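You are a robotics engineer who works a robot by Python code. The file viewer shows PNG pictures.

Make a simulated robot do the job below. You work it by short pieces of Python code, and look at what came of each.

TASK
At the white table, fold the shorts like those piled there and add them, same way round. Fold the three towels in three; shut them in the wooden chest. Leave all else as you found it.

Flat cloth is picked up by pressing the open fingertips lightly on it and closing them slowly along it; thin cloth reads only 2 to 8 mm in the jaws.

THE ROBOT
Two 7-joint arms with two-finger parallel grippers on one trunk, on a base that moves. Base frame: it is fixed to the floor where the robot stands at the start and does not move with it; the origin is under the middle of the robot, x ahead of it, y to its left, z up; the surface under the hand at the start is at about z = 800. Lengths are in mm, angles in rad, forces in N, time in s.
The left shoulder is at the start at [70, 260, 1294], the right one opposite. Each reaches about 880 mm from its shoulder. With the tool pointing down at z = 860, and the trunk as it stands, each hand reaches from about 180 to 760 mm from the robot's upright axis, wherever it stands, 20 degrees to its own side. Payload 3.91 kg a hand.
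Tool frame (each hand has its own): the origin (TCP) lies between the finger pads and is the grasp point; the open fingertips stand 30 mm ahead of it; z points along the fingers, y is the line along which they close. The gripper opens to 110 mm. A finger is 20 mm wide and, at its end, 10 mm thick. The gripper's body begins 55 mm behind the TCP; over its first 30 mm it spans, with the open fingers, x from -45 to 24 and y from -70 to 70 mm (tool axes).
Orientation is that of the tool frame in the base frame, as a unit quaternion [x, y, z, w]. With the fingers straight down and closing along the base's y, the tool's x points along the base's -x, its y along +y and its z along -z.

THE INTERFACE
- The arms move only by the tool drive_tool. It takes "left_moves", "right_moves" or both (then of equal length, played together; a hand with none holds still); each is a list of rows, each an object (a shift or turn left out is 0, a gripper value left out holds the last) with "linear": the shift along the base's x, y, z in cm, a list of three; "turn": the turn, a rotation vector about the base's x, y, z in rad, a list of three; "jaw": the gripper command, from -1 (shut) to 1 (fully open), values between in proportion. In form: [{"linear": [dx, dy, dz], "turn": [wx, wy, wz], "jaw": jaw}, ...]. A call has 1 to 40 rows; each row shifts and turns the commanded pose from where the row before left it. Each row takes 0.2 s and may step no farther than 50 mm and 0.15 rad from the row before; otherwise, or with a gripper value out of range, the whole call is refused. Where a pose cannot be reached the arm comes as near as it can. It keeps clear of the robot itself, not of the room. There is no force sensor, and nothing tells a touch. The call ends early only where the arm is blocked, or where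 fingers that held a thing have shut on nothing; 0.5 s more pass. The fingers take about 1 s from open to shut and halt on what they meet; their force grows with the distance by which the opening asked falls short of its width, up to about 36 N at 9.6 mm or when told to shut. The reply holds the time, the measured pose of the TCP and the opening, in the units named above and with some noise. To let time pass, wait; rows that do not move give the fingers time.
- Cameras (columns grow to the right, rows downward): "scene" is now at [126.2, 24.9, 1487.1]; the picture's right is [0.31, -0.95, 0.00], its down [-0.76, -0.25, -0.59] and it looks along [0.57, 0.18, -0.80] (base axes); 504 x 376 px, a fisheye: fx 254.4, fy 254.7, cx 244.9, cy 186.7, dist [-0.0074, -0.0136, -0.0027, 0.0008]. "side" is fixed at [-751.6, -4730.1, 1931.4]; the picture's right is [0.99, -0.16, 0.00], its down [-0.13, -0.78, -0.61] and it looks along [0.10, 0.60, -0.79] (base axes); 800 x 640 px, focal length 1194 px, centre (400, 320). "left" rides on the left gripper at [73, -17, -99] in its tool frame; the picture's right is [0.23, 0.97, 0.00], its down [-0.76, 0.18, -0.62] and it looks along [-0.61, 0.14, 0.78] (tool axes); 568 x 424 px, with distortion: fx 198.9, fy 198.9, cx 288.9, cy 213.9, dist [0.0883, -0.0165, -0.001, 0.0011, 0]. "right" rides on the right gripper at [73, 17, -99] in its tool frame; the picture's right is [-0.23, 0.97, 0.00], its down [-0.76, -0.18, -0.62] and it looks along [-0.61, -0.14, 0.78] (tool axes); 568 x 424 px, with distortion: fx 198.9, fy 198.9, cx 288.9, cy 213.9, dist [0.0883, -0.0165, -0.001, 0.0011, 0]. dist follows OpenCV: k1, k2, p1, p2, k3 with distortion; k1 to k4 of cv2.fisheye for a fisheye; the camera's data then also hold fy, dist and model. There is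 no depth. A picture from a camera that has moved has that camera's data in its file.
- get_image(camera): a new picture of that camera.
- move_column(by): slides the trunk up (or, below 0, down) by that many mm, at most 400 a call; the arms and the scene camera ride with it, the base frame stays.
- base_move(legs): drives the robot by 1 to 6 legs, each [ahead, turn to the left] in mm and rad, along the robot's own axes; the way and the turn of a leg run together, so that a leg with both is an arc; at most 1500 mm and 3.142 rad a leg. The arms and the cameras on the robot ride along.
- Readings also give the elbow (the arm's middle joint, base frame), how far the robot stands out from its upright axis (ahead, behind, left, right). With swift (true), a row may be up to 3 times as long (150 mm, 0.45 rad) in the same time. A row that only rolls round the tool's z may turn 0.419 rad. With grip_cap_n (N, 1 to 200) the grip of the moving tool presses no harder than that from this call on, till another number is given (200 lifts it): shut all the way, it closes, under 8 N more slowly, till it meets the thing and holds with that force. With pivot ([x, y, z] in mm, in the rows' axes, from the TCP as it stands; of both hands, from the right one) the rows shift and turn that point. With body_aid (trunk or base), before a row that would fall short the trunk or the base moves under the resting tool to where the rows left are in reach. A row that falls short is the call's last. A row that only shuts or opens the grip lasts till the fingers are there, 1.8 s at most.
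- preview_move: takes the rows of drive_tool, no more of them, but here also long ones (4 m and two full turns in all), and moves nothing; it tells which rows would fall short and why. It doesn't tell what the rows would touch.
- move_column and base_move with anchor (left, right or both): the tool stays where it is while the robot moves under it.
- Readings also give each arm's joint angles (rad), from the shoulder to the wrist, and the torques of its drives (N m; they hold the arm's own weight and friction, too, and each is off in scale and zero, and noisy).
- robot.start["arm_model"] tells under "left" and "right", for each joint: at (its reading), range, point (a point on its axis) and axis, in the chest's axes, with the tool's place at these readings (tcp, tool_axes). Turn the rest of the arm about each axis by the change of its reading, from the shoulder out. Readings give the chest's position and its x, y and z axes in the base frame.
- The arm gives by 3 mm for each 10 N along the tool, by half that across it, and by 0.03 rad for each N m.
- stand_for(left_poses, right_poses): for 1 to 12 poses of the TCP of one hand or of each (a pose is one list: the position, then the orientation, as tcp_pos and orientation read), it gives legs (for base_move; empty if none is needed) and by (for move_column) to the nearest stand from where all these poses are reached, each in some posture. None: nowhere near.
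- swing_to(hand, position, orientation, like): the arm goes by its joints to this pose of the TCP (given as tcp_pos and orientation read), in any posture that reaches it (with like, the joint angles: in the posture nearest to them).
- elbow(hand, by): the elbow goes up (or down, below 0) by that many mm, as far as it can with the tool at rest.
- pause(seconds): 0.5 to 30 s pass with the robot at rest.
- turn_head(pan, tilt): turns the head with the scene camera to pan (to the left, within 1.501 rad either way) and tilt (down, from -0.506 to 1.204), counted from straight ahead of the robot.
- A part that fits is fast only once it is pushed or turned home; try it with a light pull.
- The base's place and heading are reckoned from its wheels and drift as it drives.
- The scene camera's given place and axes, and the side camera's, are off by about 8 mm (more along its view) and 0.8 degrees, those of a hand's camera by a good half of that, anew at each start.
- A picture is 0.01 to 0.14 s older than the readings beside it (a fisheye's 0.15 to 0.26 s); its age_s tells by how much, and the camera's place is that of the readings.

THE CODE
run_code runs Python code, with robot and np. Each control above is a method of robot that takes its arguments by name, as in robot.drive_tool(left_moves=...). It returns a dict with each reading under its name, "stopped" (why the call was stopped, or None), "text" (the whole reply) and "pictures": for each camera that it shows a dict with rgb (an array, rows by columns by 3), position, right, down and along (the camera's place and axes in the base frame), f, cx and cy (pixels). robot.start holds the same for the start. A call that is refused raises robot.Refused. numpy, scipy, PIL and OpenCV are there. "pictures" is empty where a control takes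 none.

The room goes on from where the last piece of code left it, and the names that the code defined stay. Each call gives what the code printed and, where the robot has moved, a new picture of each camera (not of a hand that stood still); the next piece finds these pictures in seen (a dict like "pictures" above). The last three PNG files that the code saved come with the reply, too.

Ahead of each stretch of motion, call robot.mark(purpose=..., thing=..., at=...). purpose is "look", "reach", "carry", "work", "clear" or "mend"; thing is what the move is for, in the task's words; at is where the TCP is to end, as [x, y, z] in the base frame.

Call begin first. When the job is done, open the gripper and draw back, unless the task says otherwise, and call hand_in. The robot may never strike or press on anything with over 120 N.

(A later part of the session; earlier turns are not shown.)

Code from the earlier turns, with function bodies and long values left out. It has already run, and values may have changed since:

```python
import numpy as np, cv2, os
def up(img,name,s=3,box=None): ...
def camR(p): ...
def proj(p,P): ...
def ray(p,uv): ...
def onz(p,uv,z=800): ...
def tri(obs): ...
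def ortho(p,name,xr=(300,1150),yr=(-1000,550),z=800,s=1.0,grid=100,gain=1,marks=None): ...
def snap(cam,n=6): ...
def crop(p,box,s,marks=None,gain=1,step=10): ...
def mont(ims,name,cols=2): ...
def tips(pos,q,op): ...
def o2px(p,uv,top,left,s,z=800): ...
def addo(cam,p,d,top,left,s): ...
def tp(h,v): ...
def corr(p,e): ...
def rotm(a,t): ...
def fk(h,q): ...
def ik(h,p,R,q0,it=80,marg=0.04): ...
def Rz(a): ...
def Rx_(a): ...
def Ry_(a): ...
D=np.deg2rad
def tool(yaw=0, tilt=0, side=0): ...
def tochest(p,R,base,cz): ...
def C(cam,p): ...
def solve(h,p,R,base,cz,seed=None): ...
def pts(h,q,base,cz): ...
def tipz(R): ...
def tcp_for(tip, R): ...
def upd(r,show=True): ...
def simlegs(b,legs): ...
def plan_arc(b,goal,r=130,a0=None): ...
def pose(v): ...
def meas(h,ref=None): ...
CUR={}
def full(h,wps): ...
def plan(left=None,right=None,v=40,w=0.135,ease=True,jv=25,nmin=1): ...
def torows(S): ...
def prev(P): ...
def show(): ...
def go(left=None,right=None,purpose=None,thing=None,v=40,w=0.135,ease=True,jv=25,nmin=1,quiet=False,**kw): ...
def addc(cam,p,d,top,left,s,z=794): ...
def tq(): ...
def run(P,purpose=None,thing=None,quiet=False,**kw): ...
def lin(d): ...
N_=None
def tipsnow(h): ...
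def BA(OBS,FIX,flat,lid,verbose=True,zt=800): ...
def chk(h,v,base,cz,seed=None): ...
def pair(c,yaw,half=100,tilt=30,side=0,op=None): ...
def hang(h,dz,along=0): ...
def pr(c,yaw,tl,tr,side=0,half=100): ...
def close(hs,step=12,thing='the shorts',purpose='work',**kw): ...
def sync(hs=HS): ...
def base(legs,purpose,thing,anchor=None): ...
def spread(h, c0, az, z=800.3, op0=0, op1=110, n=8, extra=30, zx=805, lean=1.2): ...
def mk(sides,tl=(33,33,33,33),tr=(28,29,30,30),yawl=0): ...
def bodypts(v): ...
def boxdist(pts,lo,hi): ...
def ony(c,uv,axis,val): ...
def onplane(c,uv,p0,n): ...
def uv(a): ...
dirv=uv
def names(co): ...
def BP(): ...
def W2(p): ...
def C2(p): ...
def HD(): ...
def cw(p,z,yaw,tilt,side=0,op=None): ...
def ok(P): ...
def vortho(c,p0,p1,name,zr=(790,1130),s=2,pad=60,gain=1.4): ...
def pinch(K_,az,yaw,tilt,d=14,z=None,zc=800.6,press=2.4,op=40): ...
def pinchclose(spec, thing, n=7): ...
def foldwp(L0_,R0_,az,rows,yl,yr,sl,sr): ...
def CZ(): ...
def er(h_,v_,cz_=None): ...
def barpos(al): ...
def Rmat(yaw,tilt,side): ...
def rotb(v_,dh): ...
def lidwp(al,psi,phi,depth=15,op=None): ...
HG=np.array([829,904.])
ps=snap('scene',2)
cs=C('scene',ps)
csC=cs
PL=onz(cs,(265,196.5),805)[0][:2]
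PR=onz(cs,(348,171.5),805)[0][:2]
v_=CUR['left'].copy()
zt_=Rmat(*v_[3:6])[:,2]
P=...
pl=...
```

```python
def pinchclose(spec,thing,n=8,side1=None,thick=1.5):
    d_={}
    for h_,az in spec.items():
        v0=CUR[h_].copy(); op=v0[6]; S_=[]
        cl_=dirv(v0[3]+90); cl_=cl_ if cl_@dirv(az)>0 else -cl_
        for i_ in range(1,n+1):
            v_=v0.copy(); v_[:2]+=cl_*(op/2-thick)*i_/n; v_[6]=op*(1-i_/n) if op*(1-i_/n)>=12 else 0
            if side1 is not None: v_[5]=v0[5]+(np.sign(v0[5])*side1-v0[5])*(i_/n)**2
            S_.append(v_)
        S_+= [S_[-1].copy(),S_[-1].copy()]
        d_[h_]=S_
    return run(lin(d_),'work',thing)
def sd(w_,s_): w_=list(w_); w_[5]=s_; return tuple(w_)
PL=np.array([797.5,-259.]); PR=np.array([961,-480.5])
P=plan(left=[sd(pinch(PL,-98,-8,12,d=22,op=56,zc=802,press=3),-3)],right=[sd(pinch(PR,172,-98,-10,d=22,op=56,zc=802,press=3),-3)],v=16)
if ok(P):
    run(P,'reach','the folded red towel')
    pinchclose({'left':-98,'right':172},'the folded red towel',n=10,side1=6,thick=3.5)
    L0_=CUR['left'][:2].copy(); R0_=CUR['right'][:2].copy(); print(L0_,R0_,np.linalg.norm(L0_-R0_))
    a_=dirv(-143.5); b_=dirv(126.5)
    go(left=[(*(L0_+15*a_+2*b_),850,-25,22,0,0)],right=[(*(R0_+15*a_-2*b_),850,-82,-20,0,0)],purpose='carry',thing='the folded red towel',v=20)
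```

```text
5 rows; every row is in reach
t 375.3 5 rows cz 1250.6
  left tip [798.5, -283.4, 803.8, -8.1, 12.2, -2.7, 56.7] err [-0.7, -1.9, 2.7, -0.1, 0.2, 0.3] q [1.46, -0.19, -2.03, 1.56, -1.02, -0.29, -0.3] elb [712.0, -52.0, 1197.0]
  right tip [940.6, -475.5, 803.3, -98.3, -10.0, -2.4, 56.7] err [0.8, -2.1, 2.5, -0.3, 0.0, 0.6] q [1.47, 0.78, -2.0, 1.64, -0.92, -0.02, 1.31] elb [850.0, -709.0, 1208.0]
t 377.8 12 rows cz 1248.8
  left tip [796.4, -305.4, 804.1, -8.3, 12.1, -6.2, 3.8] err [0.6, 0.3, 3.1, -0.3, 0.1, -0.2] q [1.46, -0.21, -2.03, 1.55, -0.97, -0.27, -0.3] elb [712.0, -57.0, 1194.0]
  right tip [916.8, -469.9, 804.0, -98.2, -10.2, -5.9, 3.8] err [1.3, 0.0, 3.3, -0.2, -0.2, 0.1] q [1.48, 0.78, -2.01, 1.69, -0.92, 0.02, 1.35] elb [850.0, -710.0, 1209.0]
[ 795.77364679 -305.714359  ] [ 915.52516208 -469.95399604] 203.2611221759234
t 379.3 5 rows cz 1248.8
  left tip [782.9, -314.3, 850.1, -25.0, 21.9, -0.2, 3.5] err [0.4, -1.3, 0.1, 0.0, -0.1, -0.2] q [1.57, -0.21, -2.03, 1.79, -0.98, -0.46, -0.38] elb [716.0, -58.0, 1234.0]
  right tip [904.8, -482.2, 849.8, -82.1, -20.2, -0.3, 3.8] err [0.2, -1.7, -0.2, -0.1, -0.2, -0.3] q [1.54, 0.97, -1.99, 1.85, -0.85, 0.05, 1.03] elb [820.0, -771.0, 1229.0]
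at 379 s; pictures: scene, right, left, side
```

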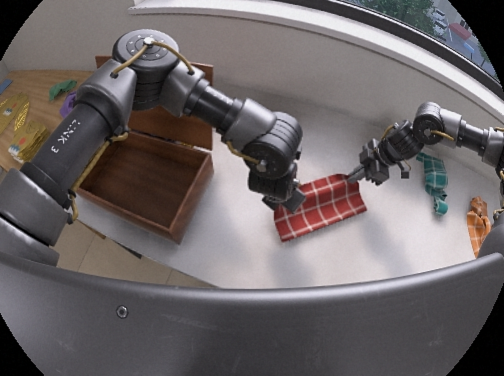

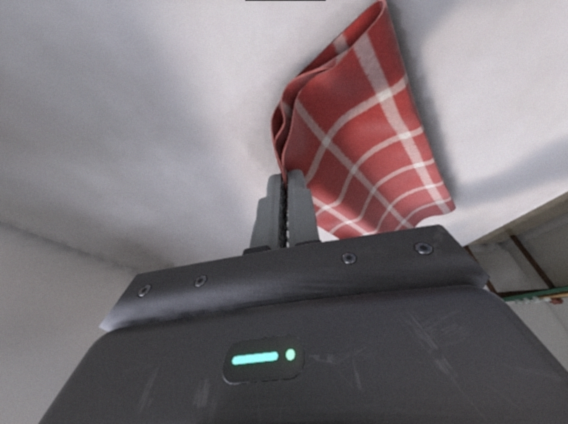

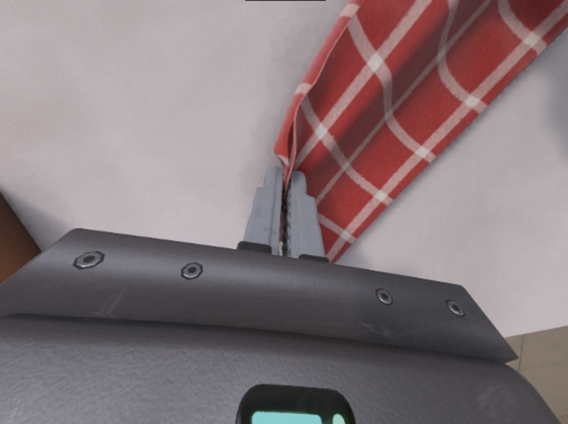

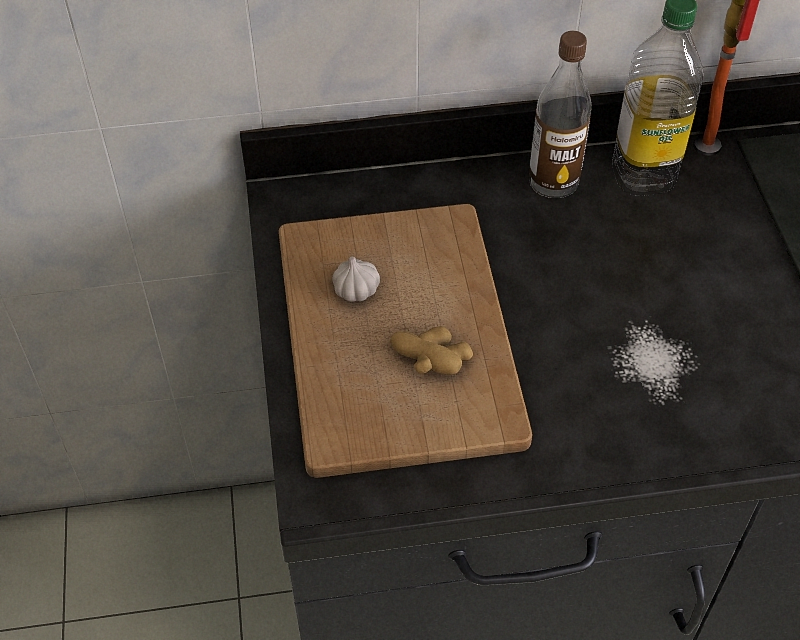

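```python
for hd_ in (0.65,0.75,0.85):
    Bn=(BP()[0],BP()[1],hd_)
    print(hd_,[[int(chk(h_,np.array(v_,float),Bn,1250)[0]) for h_,v_ in [('left',(x_,200,z_,yl,tl_,0,0)),('right',(x_,-8,z_,yr,-tl_,0,0))]] for x_,z_,yl,yr,tl_ in [(640,1020,-85,-85,25),(635,935,-85,-88,22),(700,865,-75,-92,10),(745,828,-65,-100,3),(765,828,-60,-100,0)]])
P=plan(left=[(*(L0_+45*a_+3*b_),930,-45,28,0,0),(*(L0_+60*a_+3*b_),1030,-52,30,0,0)],right=[(*(R0_+45*a_-3*b_),930,-62,-26,0,0),(*(R0_+60*a_-3*b_),1030,-55,-28,0,0)],v=32)
if ok(P):
    run(P,'carry','the folded red towel to the wooden chest')
```

```text
0.65 [[0, 0], [0, 0], [0, 0], [0, 0], [0, 0]]
0.75 [[0, 0], [0, 0], [0, 0], [0, 0], [0, 0]]
0.85 [[15, 0], [16, 0], [0, 0], [0, 0], [0, 0]]
8 rows; every row is in reach
t 381.5 8 rows cz 1249.1
  left tip [745.7, -339.8, 1030.0, -52.0, 30.0, -0.2, 3.5] err [-0.1, -0.8, 0.0, -0.0, 0.0, -0.2] q [1.9, -0.05, -1.76, 2.13, -0.91, -0.25, -0.63] elb [692.0, -5.0, 1367.0]
  right tip [869.7, -509.2, 1030.1, -55.0, -28.0, 0.2, 3.8] err [0.6, -1.2, 0.1, -0.0, -0.0, 0.2] q [1.96, 1.08, -1.94, 1.95, -1.18, 0.56, 0.65] elb [785.0, -808.0, 1315.0]
at 382 s; pictures: scene, right, left, side
```

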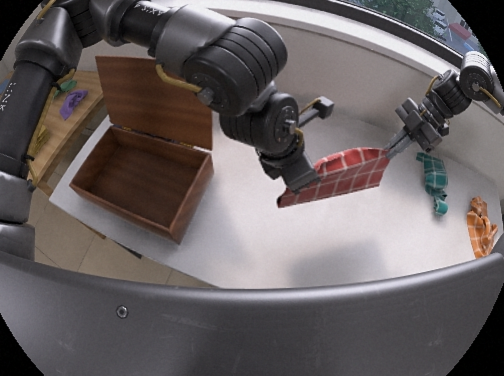

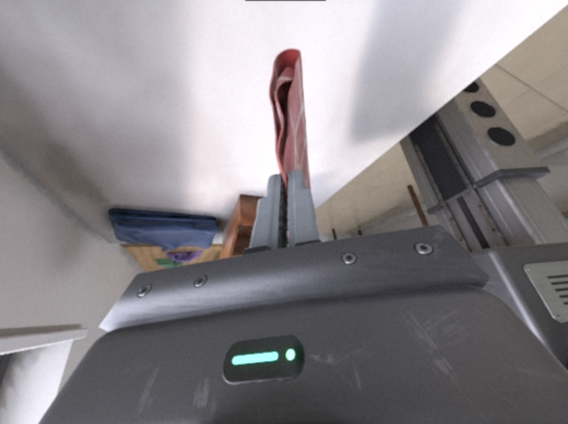

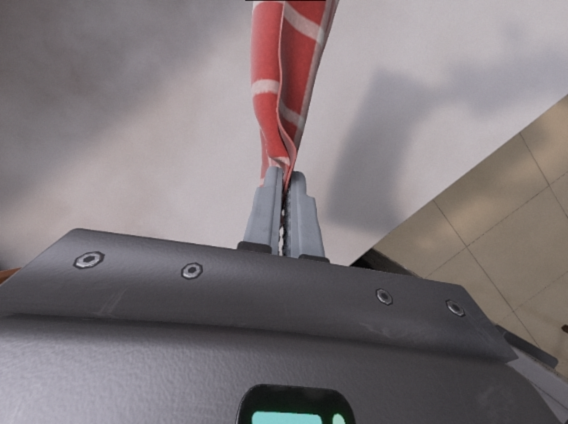

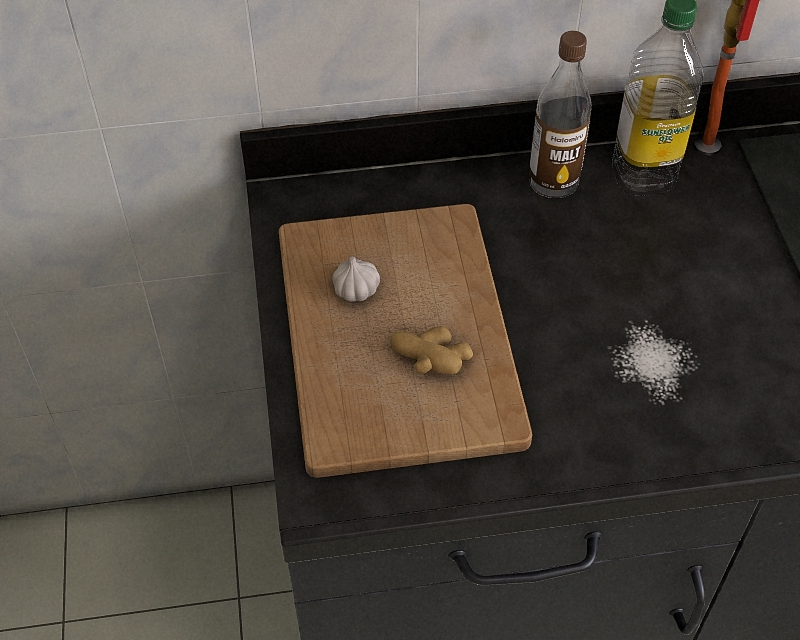

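```python
ortho(csC,'b.png',xr=(540,880),yr=(-130,330),z=897,s=2,grid=20,gain=1.6)
base([[0,0.39]],'carry','the folded red towel to the wooden chest'); show()
ps=snap('scene',1); cs=C('scene',ps)
ortho(cs,'a.png',xr=(540,880),yr=(-130,330),z=897,s=2,grid=20,gain=1.6)
```

```text
t 383.5 base [351.2, -340.7, 0.698] stopped None []
  left tip [717.9, -195.1, 1029.7, -30.4, 29.9, -0.1, 3.5] err [0.0, 0.0, 0.0, 0.0, 0.0, 0.0] q [1.9, -0.05, -1.76, 2.13, -0.91, -0.25, -0.64] elb [543.0, 97.0, 1366.0]
  right tip [895.7, -307.1, 1029.4, -33.2, -28.0, 0.2, 3.8] err [0.0, 0.0, 0.0, 0.0, 0.0, 0.0] q [1.95, 1.09, -1.94, 1.95, -1.18, 0.56, 0.65] elb [928.0, -615.0, 1314.0]
at 384 s; pictures: scene, right, left, side, b.png, a.png
```

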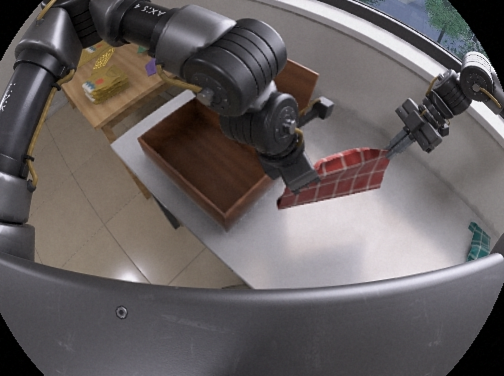

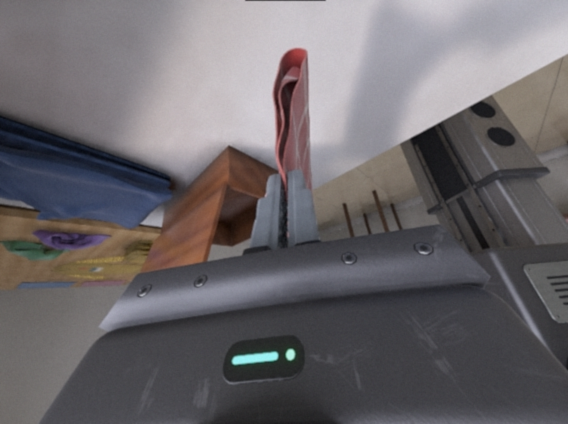

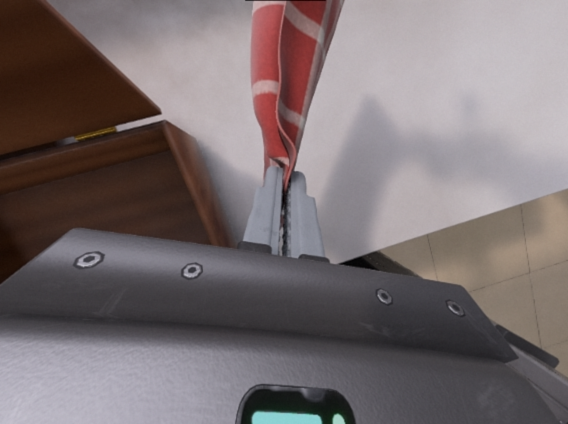

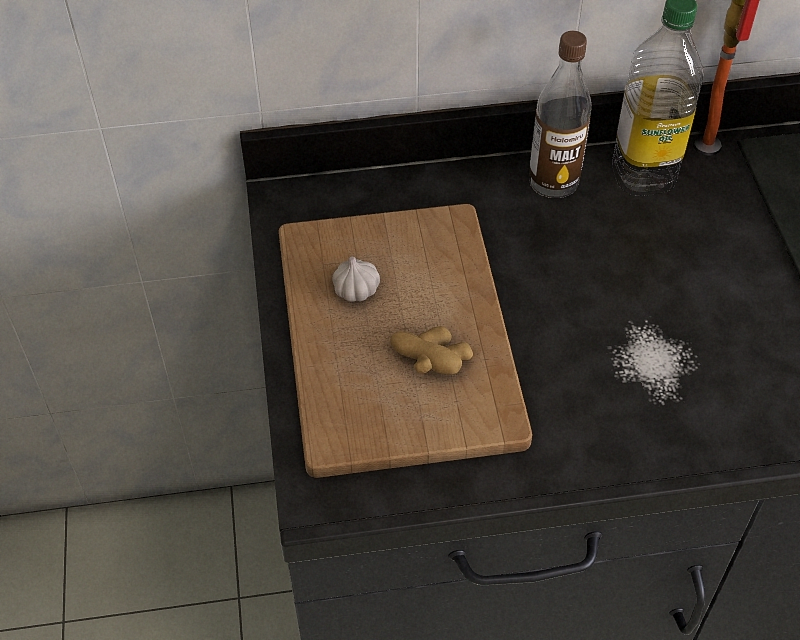

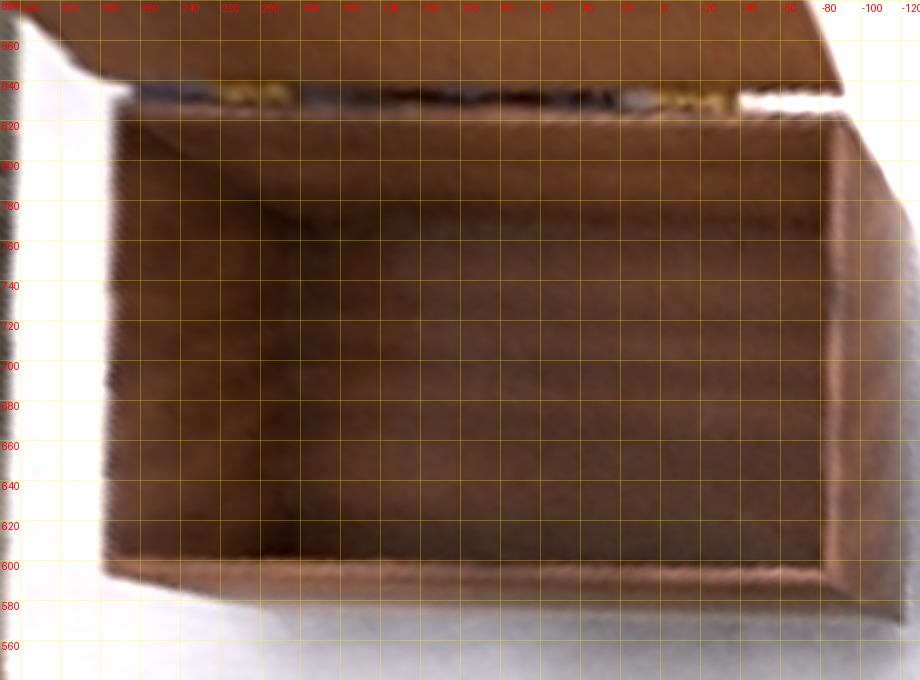

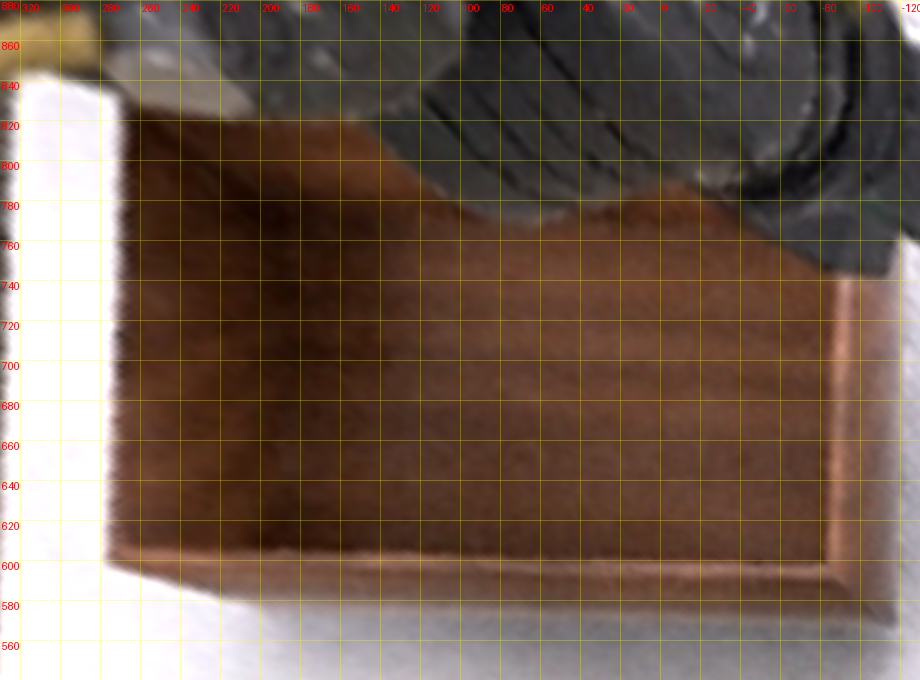

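```python
def handpts(v_,h_):
    R_=Rmat(*v_[3:6]); t_=np.array(v_[:3],float); op=v_[6] or 0; L_=list(bodypts(v_))
    cy_=-17 if h_=='left' else 17
    for dx in (-10,25):
        for dy in (-25,25):
            for dz in (-25,15): L_.append(t_+R_@np.array([73+dx,cy_+dy,-129+dz]))
    for zz in range(0,-90,-10):
        for sx in (-10,10):
            for sy in (-1,1): L_.append(t_+R_@np.array([sx,sy*(op/2+10+(12 if zz<-20 else 0)),zz]))
    return np.array(L_)
def chestclear(v_,h_,x0=594,x1=830,y0=-93,y1=274):
    p_=handpts(v_,h_); d_=[boxdist(p_,(x0,y0,800),(x0+9,y1,898)),boxdist(p_,(x1-9,y0,800),(x1,y1,898)),boxdist(p_,(x0,y0,800),(x1,y0+9,898)),boxdist(p_,(x0,y1-9,800),(x1,y1,898))]
    q_=p_[(p_[:,2]>895)&(p_[:,2]<1145)&(p_[:,1]>y0-25)&(p_[:,1]<y1+25)]
    dl=(((x1+2)+(q_[:,2]-905)*np.tan(D(13))-q_[:,0])*np.cos(D(13))).min() if len(q_) else 999
    return [int(x_) for x_ in d_+[dl]]
def two(c_,az,hf,z_,yl,tl_,yr,tr_,op=0,sl=0,sr=0):
    b_=dirv(az); c_=np.array(c_,float)
    return (*(c_+hf*b_),z_,yl,tl_,sl,op),(*(c_-hf*b_),z_,yr,tr_,sr,op)
W_=[two((745,-140),125,105,1035,-52,30,-55,-28),two((680,-10),103,105,1035,-74,28,-76,-27),two((640,80),91,105,1020,-86,26,-88,-25),two((628,91),88.8,105,950,-87,22,-90,-22),two((634,91),88.8,105,905,-85,17,-91,-17),two((682,90),88.8,104,862,-78,9,-95,-9),two((730,89),88.8,103,830,-70,2,-100,-3)]
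for l_,r_2 in W_: print(chestclear(l_,'left'),chestclear(r_2,'right'))
P=plan(left=[w_[0] for w_ in W_[:4]],right=[w_[1] for w_ in W_[:4]],v=36)
if ok(P): run(P,'carry','the folded red towel into the wooden chest')
```

```text
[148, 187, 135, 283, 151] [270, 186, 185, 498, 999]
[138, 205, 217, 205, 159] [164, 171, 134, 392, 110]
[120, 209, 288, 137, 164] [121, 205, 127, 307, 156]
[51, 168, 275, 76, 156] [49, 174, 77, 275, 158]
[22, 142, 262, 57, 142] [19, 144, 58, 269, 144]
[40, 83, 219, 40, 85] [44, 86, 51, 248, 88]
[49, 23, 191, 15, 28] [53, 25, 33, 227, 30]
16 rows; every row is in reach
t 388.2 16 rows cz 1249.2
  left tip [629.5, 196.7, 949.6, -86.8, 21.9, -0.4, 3.5] err [-0.7, 0.7, -0.4, 0.2, -0.1, -0.4] q [1.86, 0.47, -2.28, 1.41, -0.9, 0.7, -2.78] elb [400.0, 238.0, 1328.0]
  right tip [625.4, -13.3, 950.1, -90.0, -22.0, -0.2, 3.8] err [-0.4, 0.7, 0.1, -0.0, -0.0, -0.2] q [1.77, -0.06, -1.88, 2.02, -1.04, -0.31, 2.74] elb [823.0, -215.0, 1315.0]
at 388 s; pictures: scene, right, left, side
```

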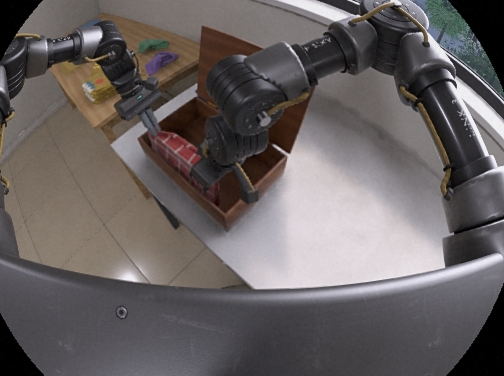

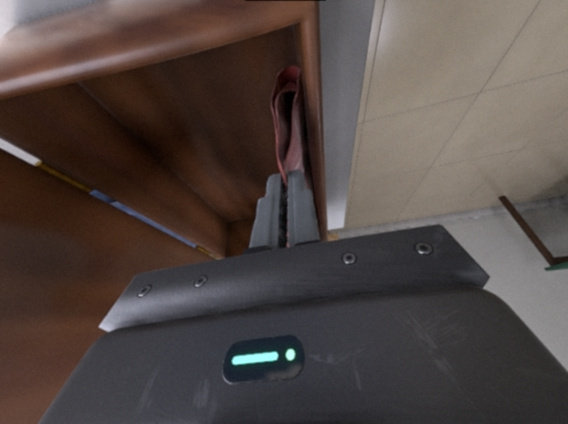

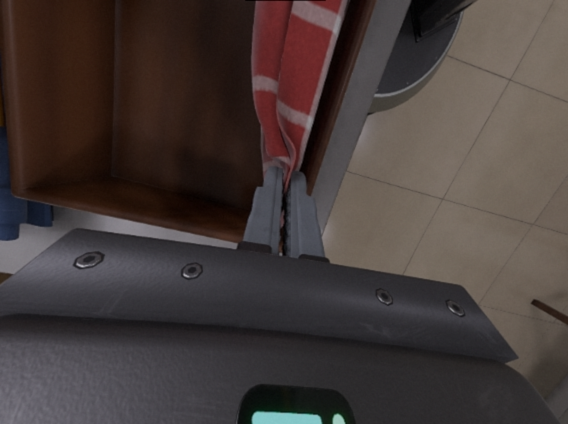

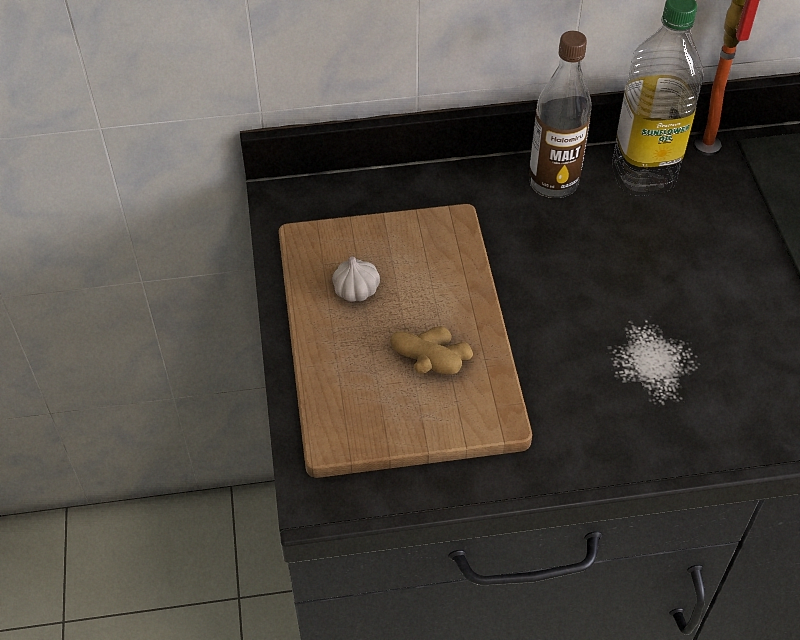

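```python
W2_=[two((640,91),88.8,105,908,-85,18,-90,-18),two((690,90),88.8,104.5,864,-78,10,-91,-11),two((736,89),88.8,104,829,-72,3,-92,-4)]
print([(chestclear(l_,'left'),chestclear(r_2,'right')) for l_,r_2 in W2_])
P=plan(left=[w_[0] for w_ in W2_],right=[w_[1] for w_ in W2_],v=22)
if ok(P): run(P,'carry','the folded red towel into the wooden chest')
```

```text
[([29, 138, 266, 57, 137], [25, 140, 59, 269, 138]), ([42, 79, 223, 41, 78], [47, 78, 51, 256, 81]), ([55, 19, 193, 13, 22], [61, 23, 39, 239, 28])]
10 rows; every row is in reach
t 390.8 10 rows cz 1249.8
  left tip [737.5, 193.5, 828.3, -72.2, 3.2, 0.1, 3.5] err [-0.6, 0.5, -0.7, -0.2, 0.2, 0.1] q [1.59, 0.09, -2.31, 0.99, -0.89, 0.44, -2.5] elb [519.0, 158.0, 1236.0]
  right tip [732.7, -13.8, 828.9, -91.9, -4.1, 0.0, 3.8] err [-1.1, 1.1, -0.1, 0.1, -0.1, 0.0] q [1.59, -0.06, -2.1, 1.49, -0.99, 0.0, 2.3] elb [831.0, -214.0, 1240.0]
at 391 s; pictures: scene, right, left, side
```

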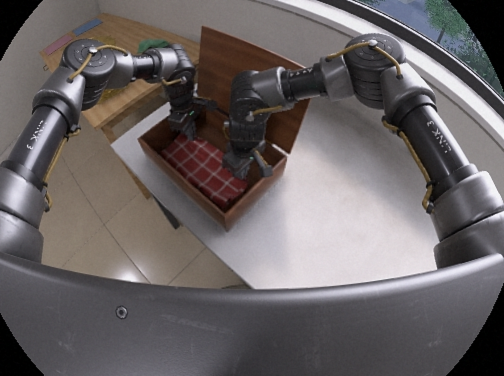

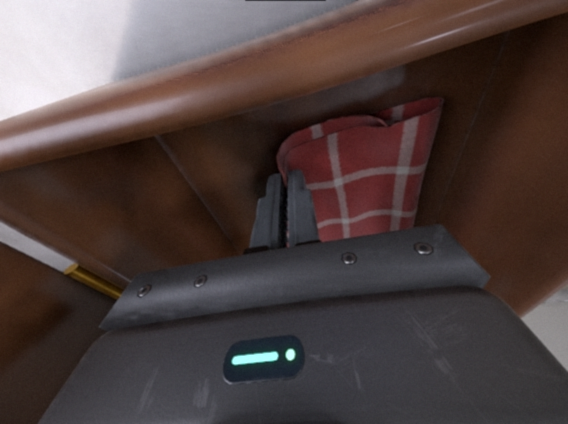

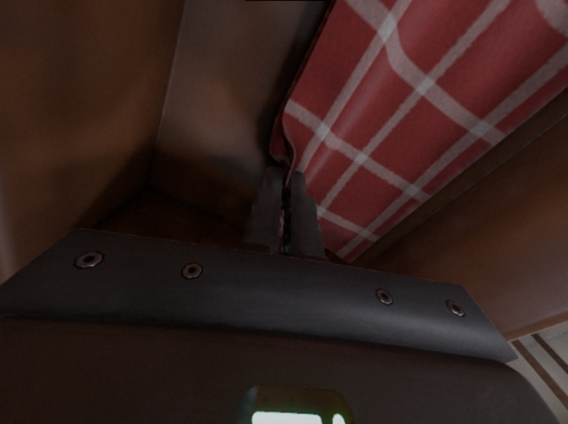

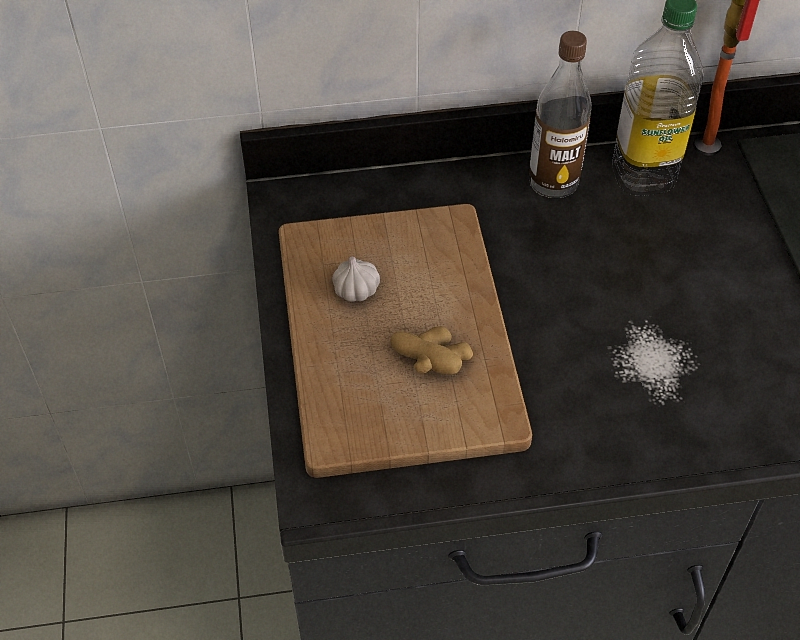

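```python
W3_=[two((744,89),88.8,106,829,-72,2,-92,-3,op=24),two((748,89),88.8,108,834,-72,2,-92,-3,op=48),two((742,89),88.8,108,880,-72,2,-90,-3,op=48),two((715,85),88.8,106,960,-66,6,-80,-3,op=48)]
print([(chestclear(l_,'left'),chestclear(r_2,'right')) for l_,r_2 in W3_])
P=plan(left=[w_[0] for w_ in W3_],right=[w_[1] for w_ in W3_],v=30,jv=12)
if ok(P):
    run(P,'clear','the red towel in the wooden chest')
    pl=snap('left',2); cl=C('left',pl); prr=snap('right',2); cr=C('right',prr)
    ortho(cl,'a.png',xr=(590,830),yr=(-90,280),z=812,s=2.5,grid=20,gain=2.2)
    ortho(cr,'b.png',xr=(590,830),yr=(-90,280),z=812,s=2.5,grid=20,gain=2.2)
```

```text
[([63, 16, 193, 14, 14], [69, 17, 39, 239, 20]), ([68, 21, 196, 19, 11], [74, 20, 39, 242, 18]), ([88, 32, 213, 44, 27], [91, 37, 54, 253, 34]), ([99, 93, 259, 79, 75], [97, 95, 77, 277, 75])]
10 rows; every row is in reach
t 393.4 10 rows cz 1249.1
  left tip [716.2, 192.3, 960.0, -65.8, 6.1, -0.3, 47.9] err [-1.1, 1.4, -0.0, 0.2, 0.1, -0.3] q [1.84, 0.25, -2.18, 1.27, -1.04, 0.48, -2.35] elb [472.0, 191.0, 1332.0]
  right tip [712.4, -20.5, 960.1, -80.1, -3.0, -0.3, 47.9] err [-0.4, 0.5, 0.1, -0.1, -0.0, -0.3] q [1.84, -0.02, -1.94, 1.68, -1.12, 0.2, 2.24] elb [830.0, -228.0, 1338.0]
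at 393 s; pictures: scene, right, left, side, a.png, b.png
```

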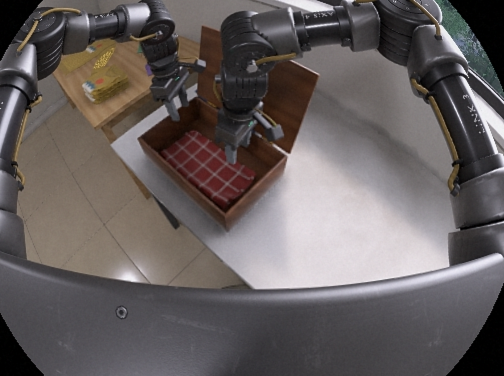

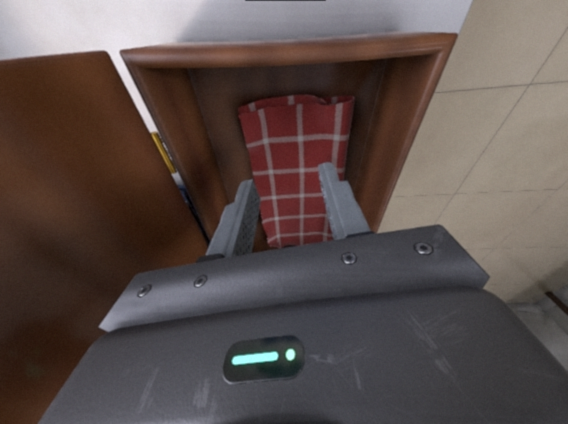

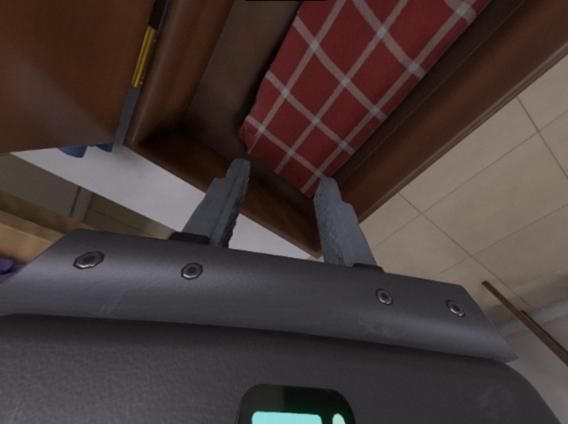

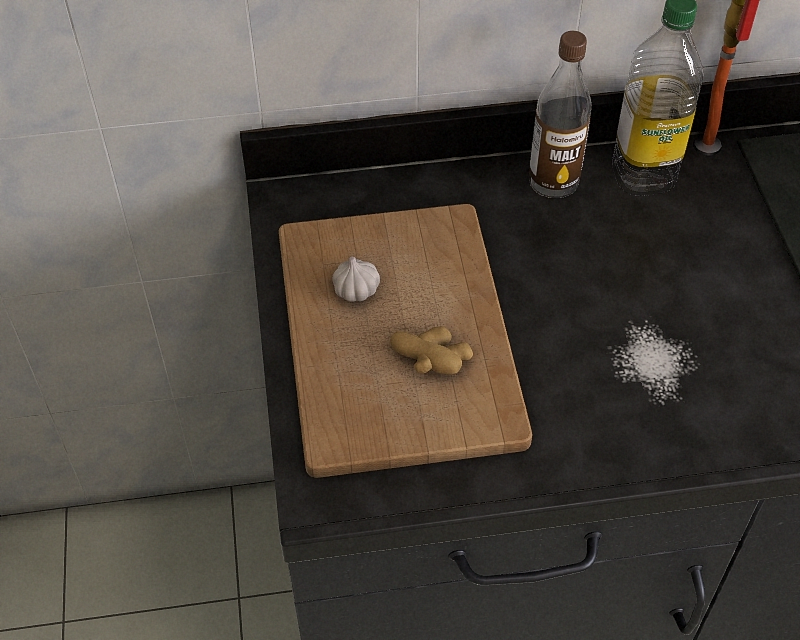

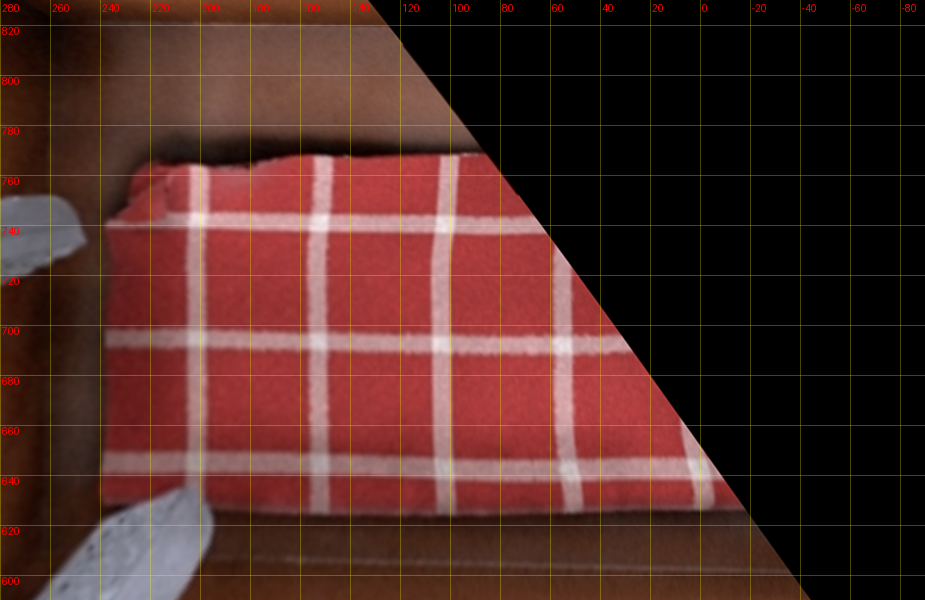

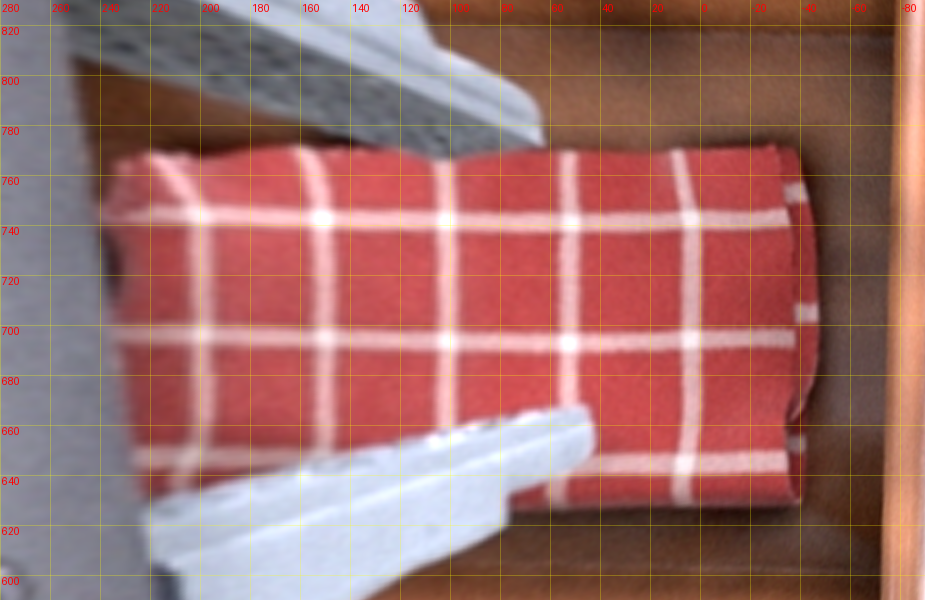

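```python
CHESTFR=dict(base=BP().copy())
P=plan(left=[(620,150,1020,-45,20,0,48),cw((410,215),1080,-55,40,0,50)],right=[(720,-170,1000,-45,5,0,46),(860,-250,1000,-5,18,0,44),cw((590,-372),990,-10,28,0,44)],v=45,w=0.145)
if ok(P):
    run(P,'reach','the teal towel')
    base([[0,-0.82]],'reach','the teal towel'); show()
    ps=snap('scene',2); cs=C('scene',ps); prr=snap('right',2); cr=C('right',prr)
    ortho(cr,'a.png',xr=(860,1230),yr=(-980,-700),z=810,s=3,grid=20,gain=1.6)
```

```text
Traceback (most recent call last):
  File "code135", line 2, in <module>
    P=plan(left=[(620,150,1020,-45,20,0,48),cw((410,215),1080,-55,40,0,50)],right=[(720,-170,1000,-45,5,0,46),(860,-250,1000,-5,18,0,44),cw((590,-372),990,-10,28,0,44)],v=45,w=0.145)
  File "code11", line 26, in plan
    n=len(next(iter(W.values()))); assert all(len(x)==n for x in W.values())
                                          ~~~^^^^^^^^^^^^^^^^^^^^^^^^^^^^^^^
AssertionError
at 393 s; pictures: none, as the robot has not moved
```

```python
P=plan(left=[(670,175,1000,-55,14,0,48),(600,150,1045,-35,28,0,48),cw((410,215),1080,-55,40,0,50)],right=[(720,-170,1000,-45,5,0,46),(860,-250,1000,-5,18,0,44),cw((590,-372),990,-10,28,0,44)],v=45,w=0.145)
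if ok(P):
    run(P,'reach','the teal towel')
    base([[0,-0.82]],'reach','the teal towel'); show()
    ps=snap('scene',2); cs=C('scene',ps); prr=snap('right',2); cr=C('right',prr)
    ortho(cr,'a.png',xr=(860,1230),yr=(-980,-700),z=810,s=3,grid=20,gain=1.6)
```

```text
16 rows; left hand would fall short: row 16 (row 16: joint 3, 4 at its end (1 is at the shoulder); short by 9.0 mm and 0.035 rad; the last pose is in reach with the trunk moved by -100.0 mm; with body_aid the robot looks for a place from which the rows are in reach)
left hand would fall short: row 16 (row 16: joint 3, 4 at its end (1 is at the shoulder); short by 9.0 mm and 0.035 rad; the last pose is in reach with the trunk moved by -100.0 mm; with body_aid the robot looks for a place from which the rows are in reach)
at 393 s; pictures: scene, side
```

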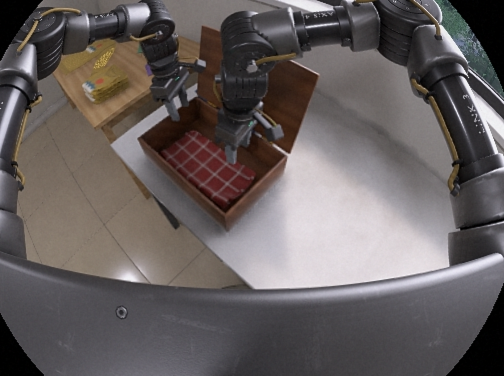

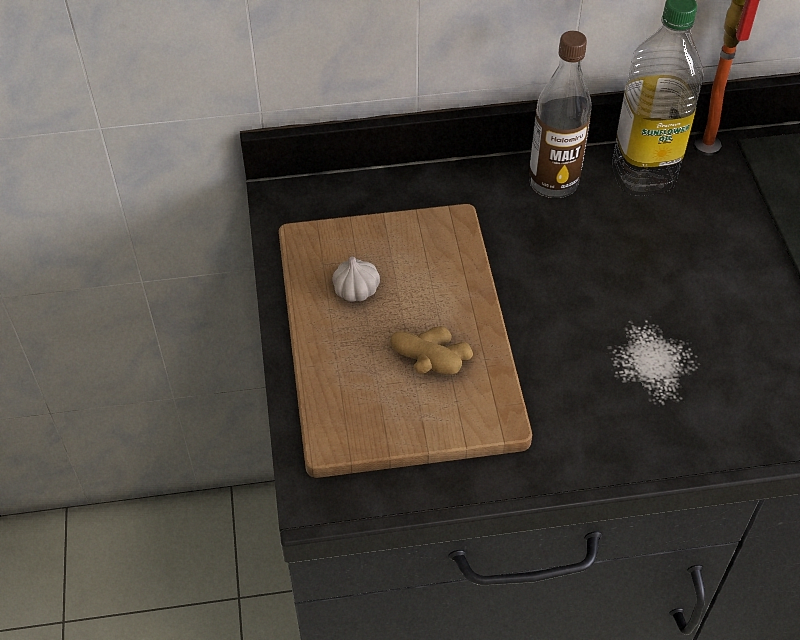

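```python
P=plan(left=[(680,170,1010,-55,16,0,48),(630,135,1080,-42,34,0,48),cw((455,150),1140,-75,50,0,50)],right=[(720,-170,1000,-45,5,0,46),(860,-250,1000,-5,18,0,44),cw((590,-372),990,-10,28,0,44)],v=45,w=0.145)
if ok(P):
    run(P,'reach','the teal towel')
    base([[0,-0.82]],'reach','the teal towel'); show()
    ps=snap('scene',2); cs=C('scene',ps); prr=snap('right',2); cr=C('right',prr)
    ortho(cr,'a.png',xr=(860,1230),yr=(-980,-700),z=810,s=3,grid=20,gain=1.6)
```

```text
16 rows; every row is in reach
t 397.0 16 rows cz 1248.3
  left tip [602.0, 68.2, 1139.9, -35.0, 50.1, -0.1, 50.8] err [-1.5, 1.5, -0.1, 0.0, 0.1, -0.1] q [1.92, 1.06, -1.71, 2.29, -0.69, 0.22, -1.44] elb [189.0, 274.0, 1317.0]
  right tip [1041.6, -245.7, 990.1, 29.8, 28.1, -0.0, 44.1] err [-0.8, 0.8, 0.1, -0.2, 0.1, -0.0] q [1.96, 0.86, -2.14, 1.95, -1.06, -0.33, -0.36] elb [942.0, -535.0, 1333.0]
t 399.7 base [351.4, -342.1, -0.106] stopped None []
  left tip [821.1, -238.1, 1139.4, -81.1, 50.2, -0.0, 50.8] err [0.0, 0.0, 0.0, 0.0, 0.0, 0.0] q [1.92, 1.06, -1.71, 2.28, -0.69, 0.22, -1.45] elb [684.0, 202.0, 1317.0]
  right tip [897.6, -772.2, 990.1, -16.5, 28.1, -0.0, 44.1] err [0.0, 0.0, 0.0, 0.0, 0.0, 0.0] q [1.95, 0.86, -2.14, 1.95, -1.06, -0.33, -0.36] elb [620.0, -900.0, 1333.0]
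at 400 s; pictures: scene, right, left, side, a.png
```

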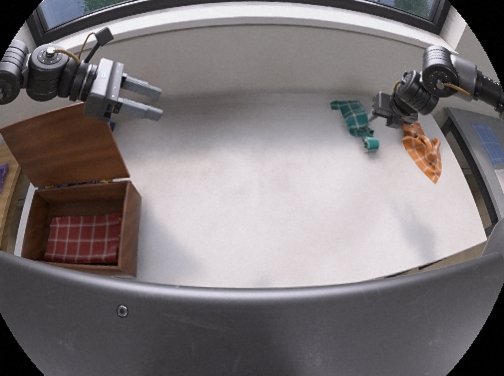

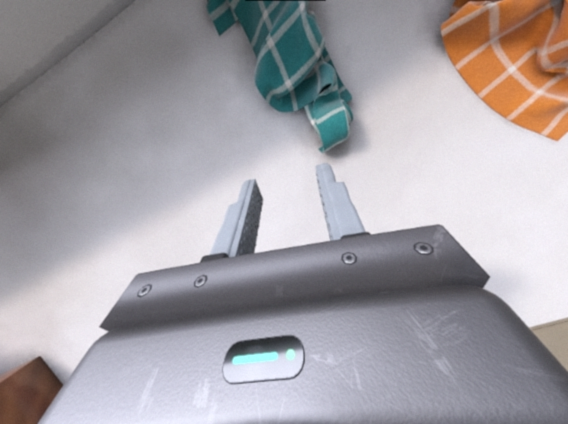

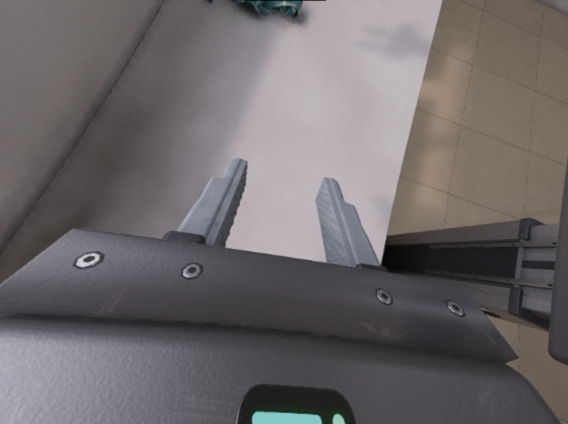

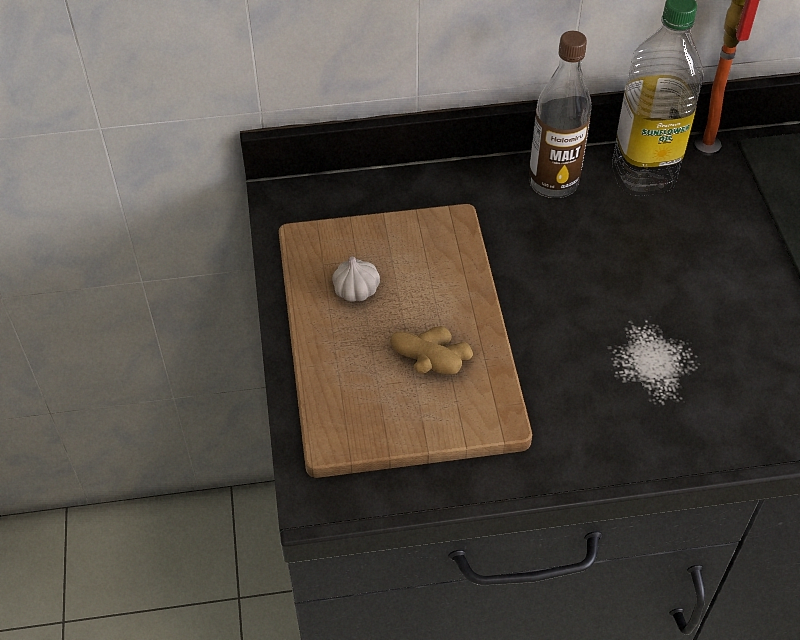

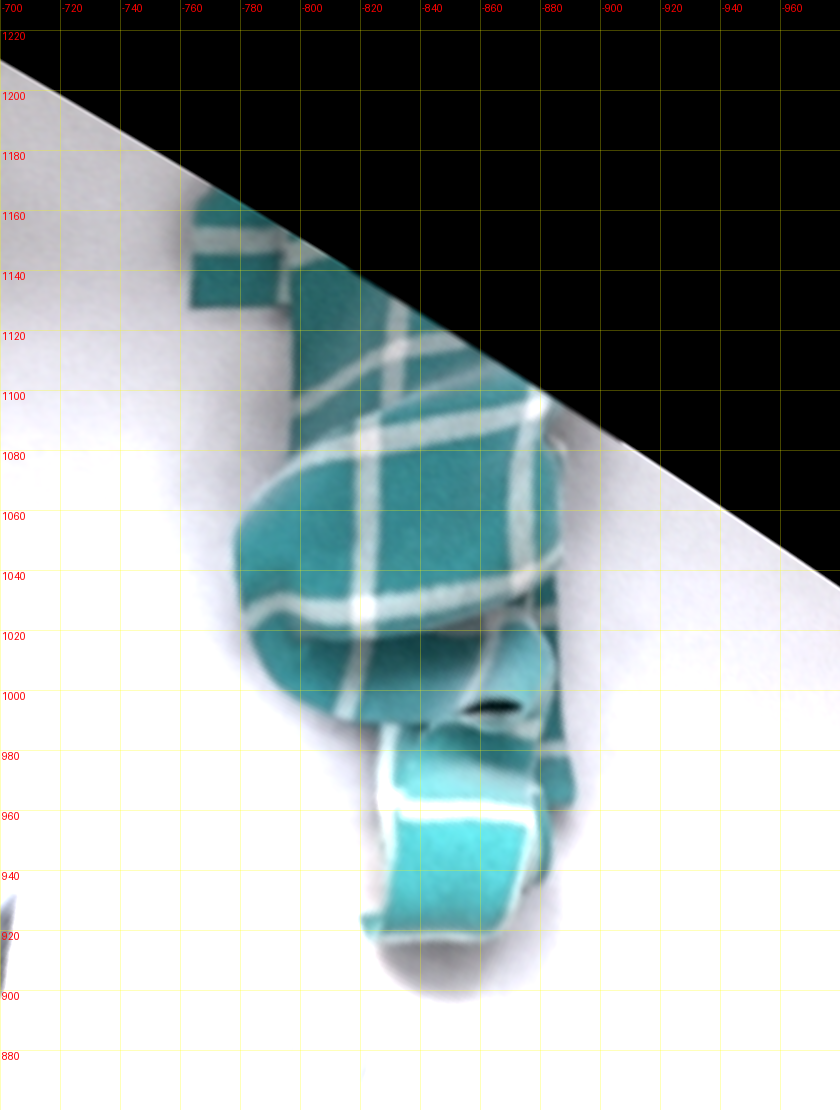

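```python
print(tri([(cr,(221,37)),(cs,(331,109.5))]))
for cz_ in (1250,1195,1160):
    print(cz_,[(yw,tl_,er('right',(1146,-774,805,yw,tl_,0),cz_)) for yw in (0,15,30) for tl_ in (35,42,50)])
Bn=(BP()[0]+45,BP()[1]-5,BP()[2])
for cz_ in (1250,1195):
    print('fwd45',cz_,[(yw,tl_,int(chk('right',np.array((1146,-774,805,yw,tl_,0,0.)),Bn,cz_)[0])) for yw in (0,15,30) for tl_ in (35,42,50)])
```

```text
(array([1139.32450891, -762.60368705,  789.95638056]), [1.2, 1.2])
1250 [(0, 35, 9), (0, 42, 0), (0, 50, 0), (15, 35, 20), (15, 42, 12), (15, 50, 5), (30, 35, 50), (30, 42, 41), (30, 50, 30)]
1195 [(0, 35, 0), (0, 42, 0), (0, 50, 0), (15, 35, 3), (15, 42, 0), (15, 50, 0), (30, 35, 22), (30, 42, 15), (30, 50, 10)]
1160 [(0, 35, 0), (0, 42, 0), (0, 50, 0), (15, 35, 0), (15, 42, 0), (15, 50, 0), (30, 35, 13), (30, 42, 5), (30, 50, 0)]
fwd45 1250 [(0, 35, 0), (0, 42, 0), (0, 50, 0), (15, 35, 0), (15, 42, 0), (15, 50, 0), (30, 35, 1), (30, 42, 0), (30, 50, 0)]
fwd45 1195 [(0, 35, 0), (0, 42, 0), (0, 50, 0), (15, 35, 0), (15, 42, 0), (15, 50, 0), (30, 35, 0), (30, 42, 0), (30, 50, 0)]
at 400 s; pictures: none, as the robot has not moved
```

```python
P=plan(right=[(1060,-768,900,-4,40,0,40),(1128,-772,850,2,44,0,38)],v=42)
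if ok(P):
    run(P,'reach','a corner of the teal towel')
    p1=snap('right',2); c1=C('right',p1)
    ortho(c1,'a.png',xr=(1060,1240),yr=(-900,-720),z=803,s=4.5,grid=10,gain=1.8)
```

```text
8 rows; every row is in reach
t 402.4 8 rows cz 1249.0
  left tip [820.9, -238.5, 1139.6, -81.1, 50.2, -0.0, 50.8] err [-0.2, -0.4, 0.2, 0.0, 0.0, 0.0] q [1.92, 1.06, -1.71, 2.29, -0.68, 0.22, -1.45] elb [684.0, 202.0, 1317.0]
  right tip [1127.5, -772.9, 849.0, 1.9, 44.0, -0.0, 38.1] err [-0.5, -0.9, -1.0, -0.1, 0.0, -0.0] q [1.41, 0.48, -2.14, 0.85, -0.27, -0.03, -1.11] elb [718.0, -793.0, 1179.0]
at 402 s; pictures: scene, right, side, a.png
```

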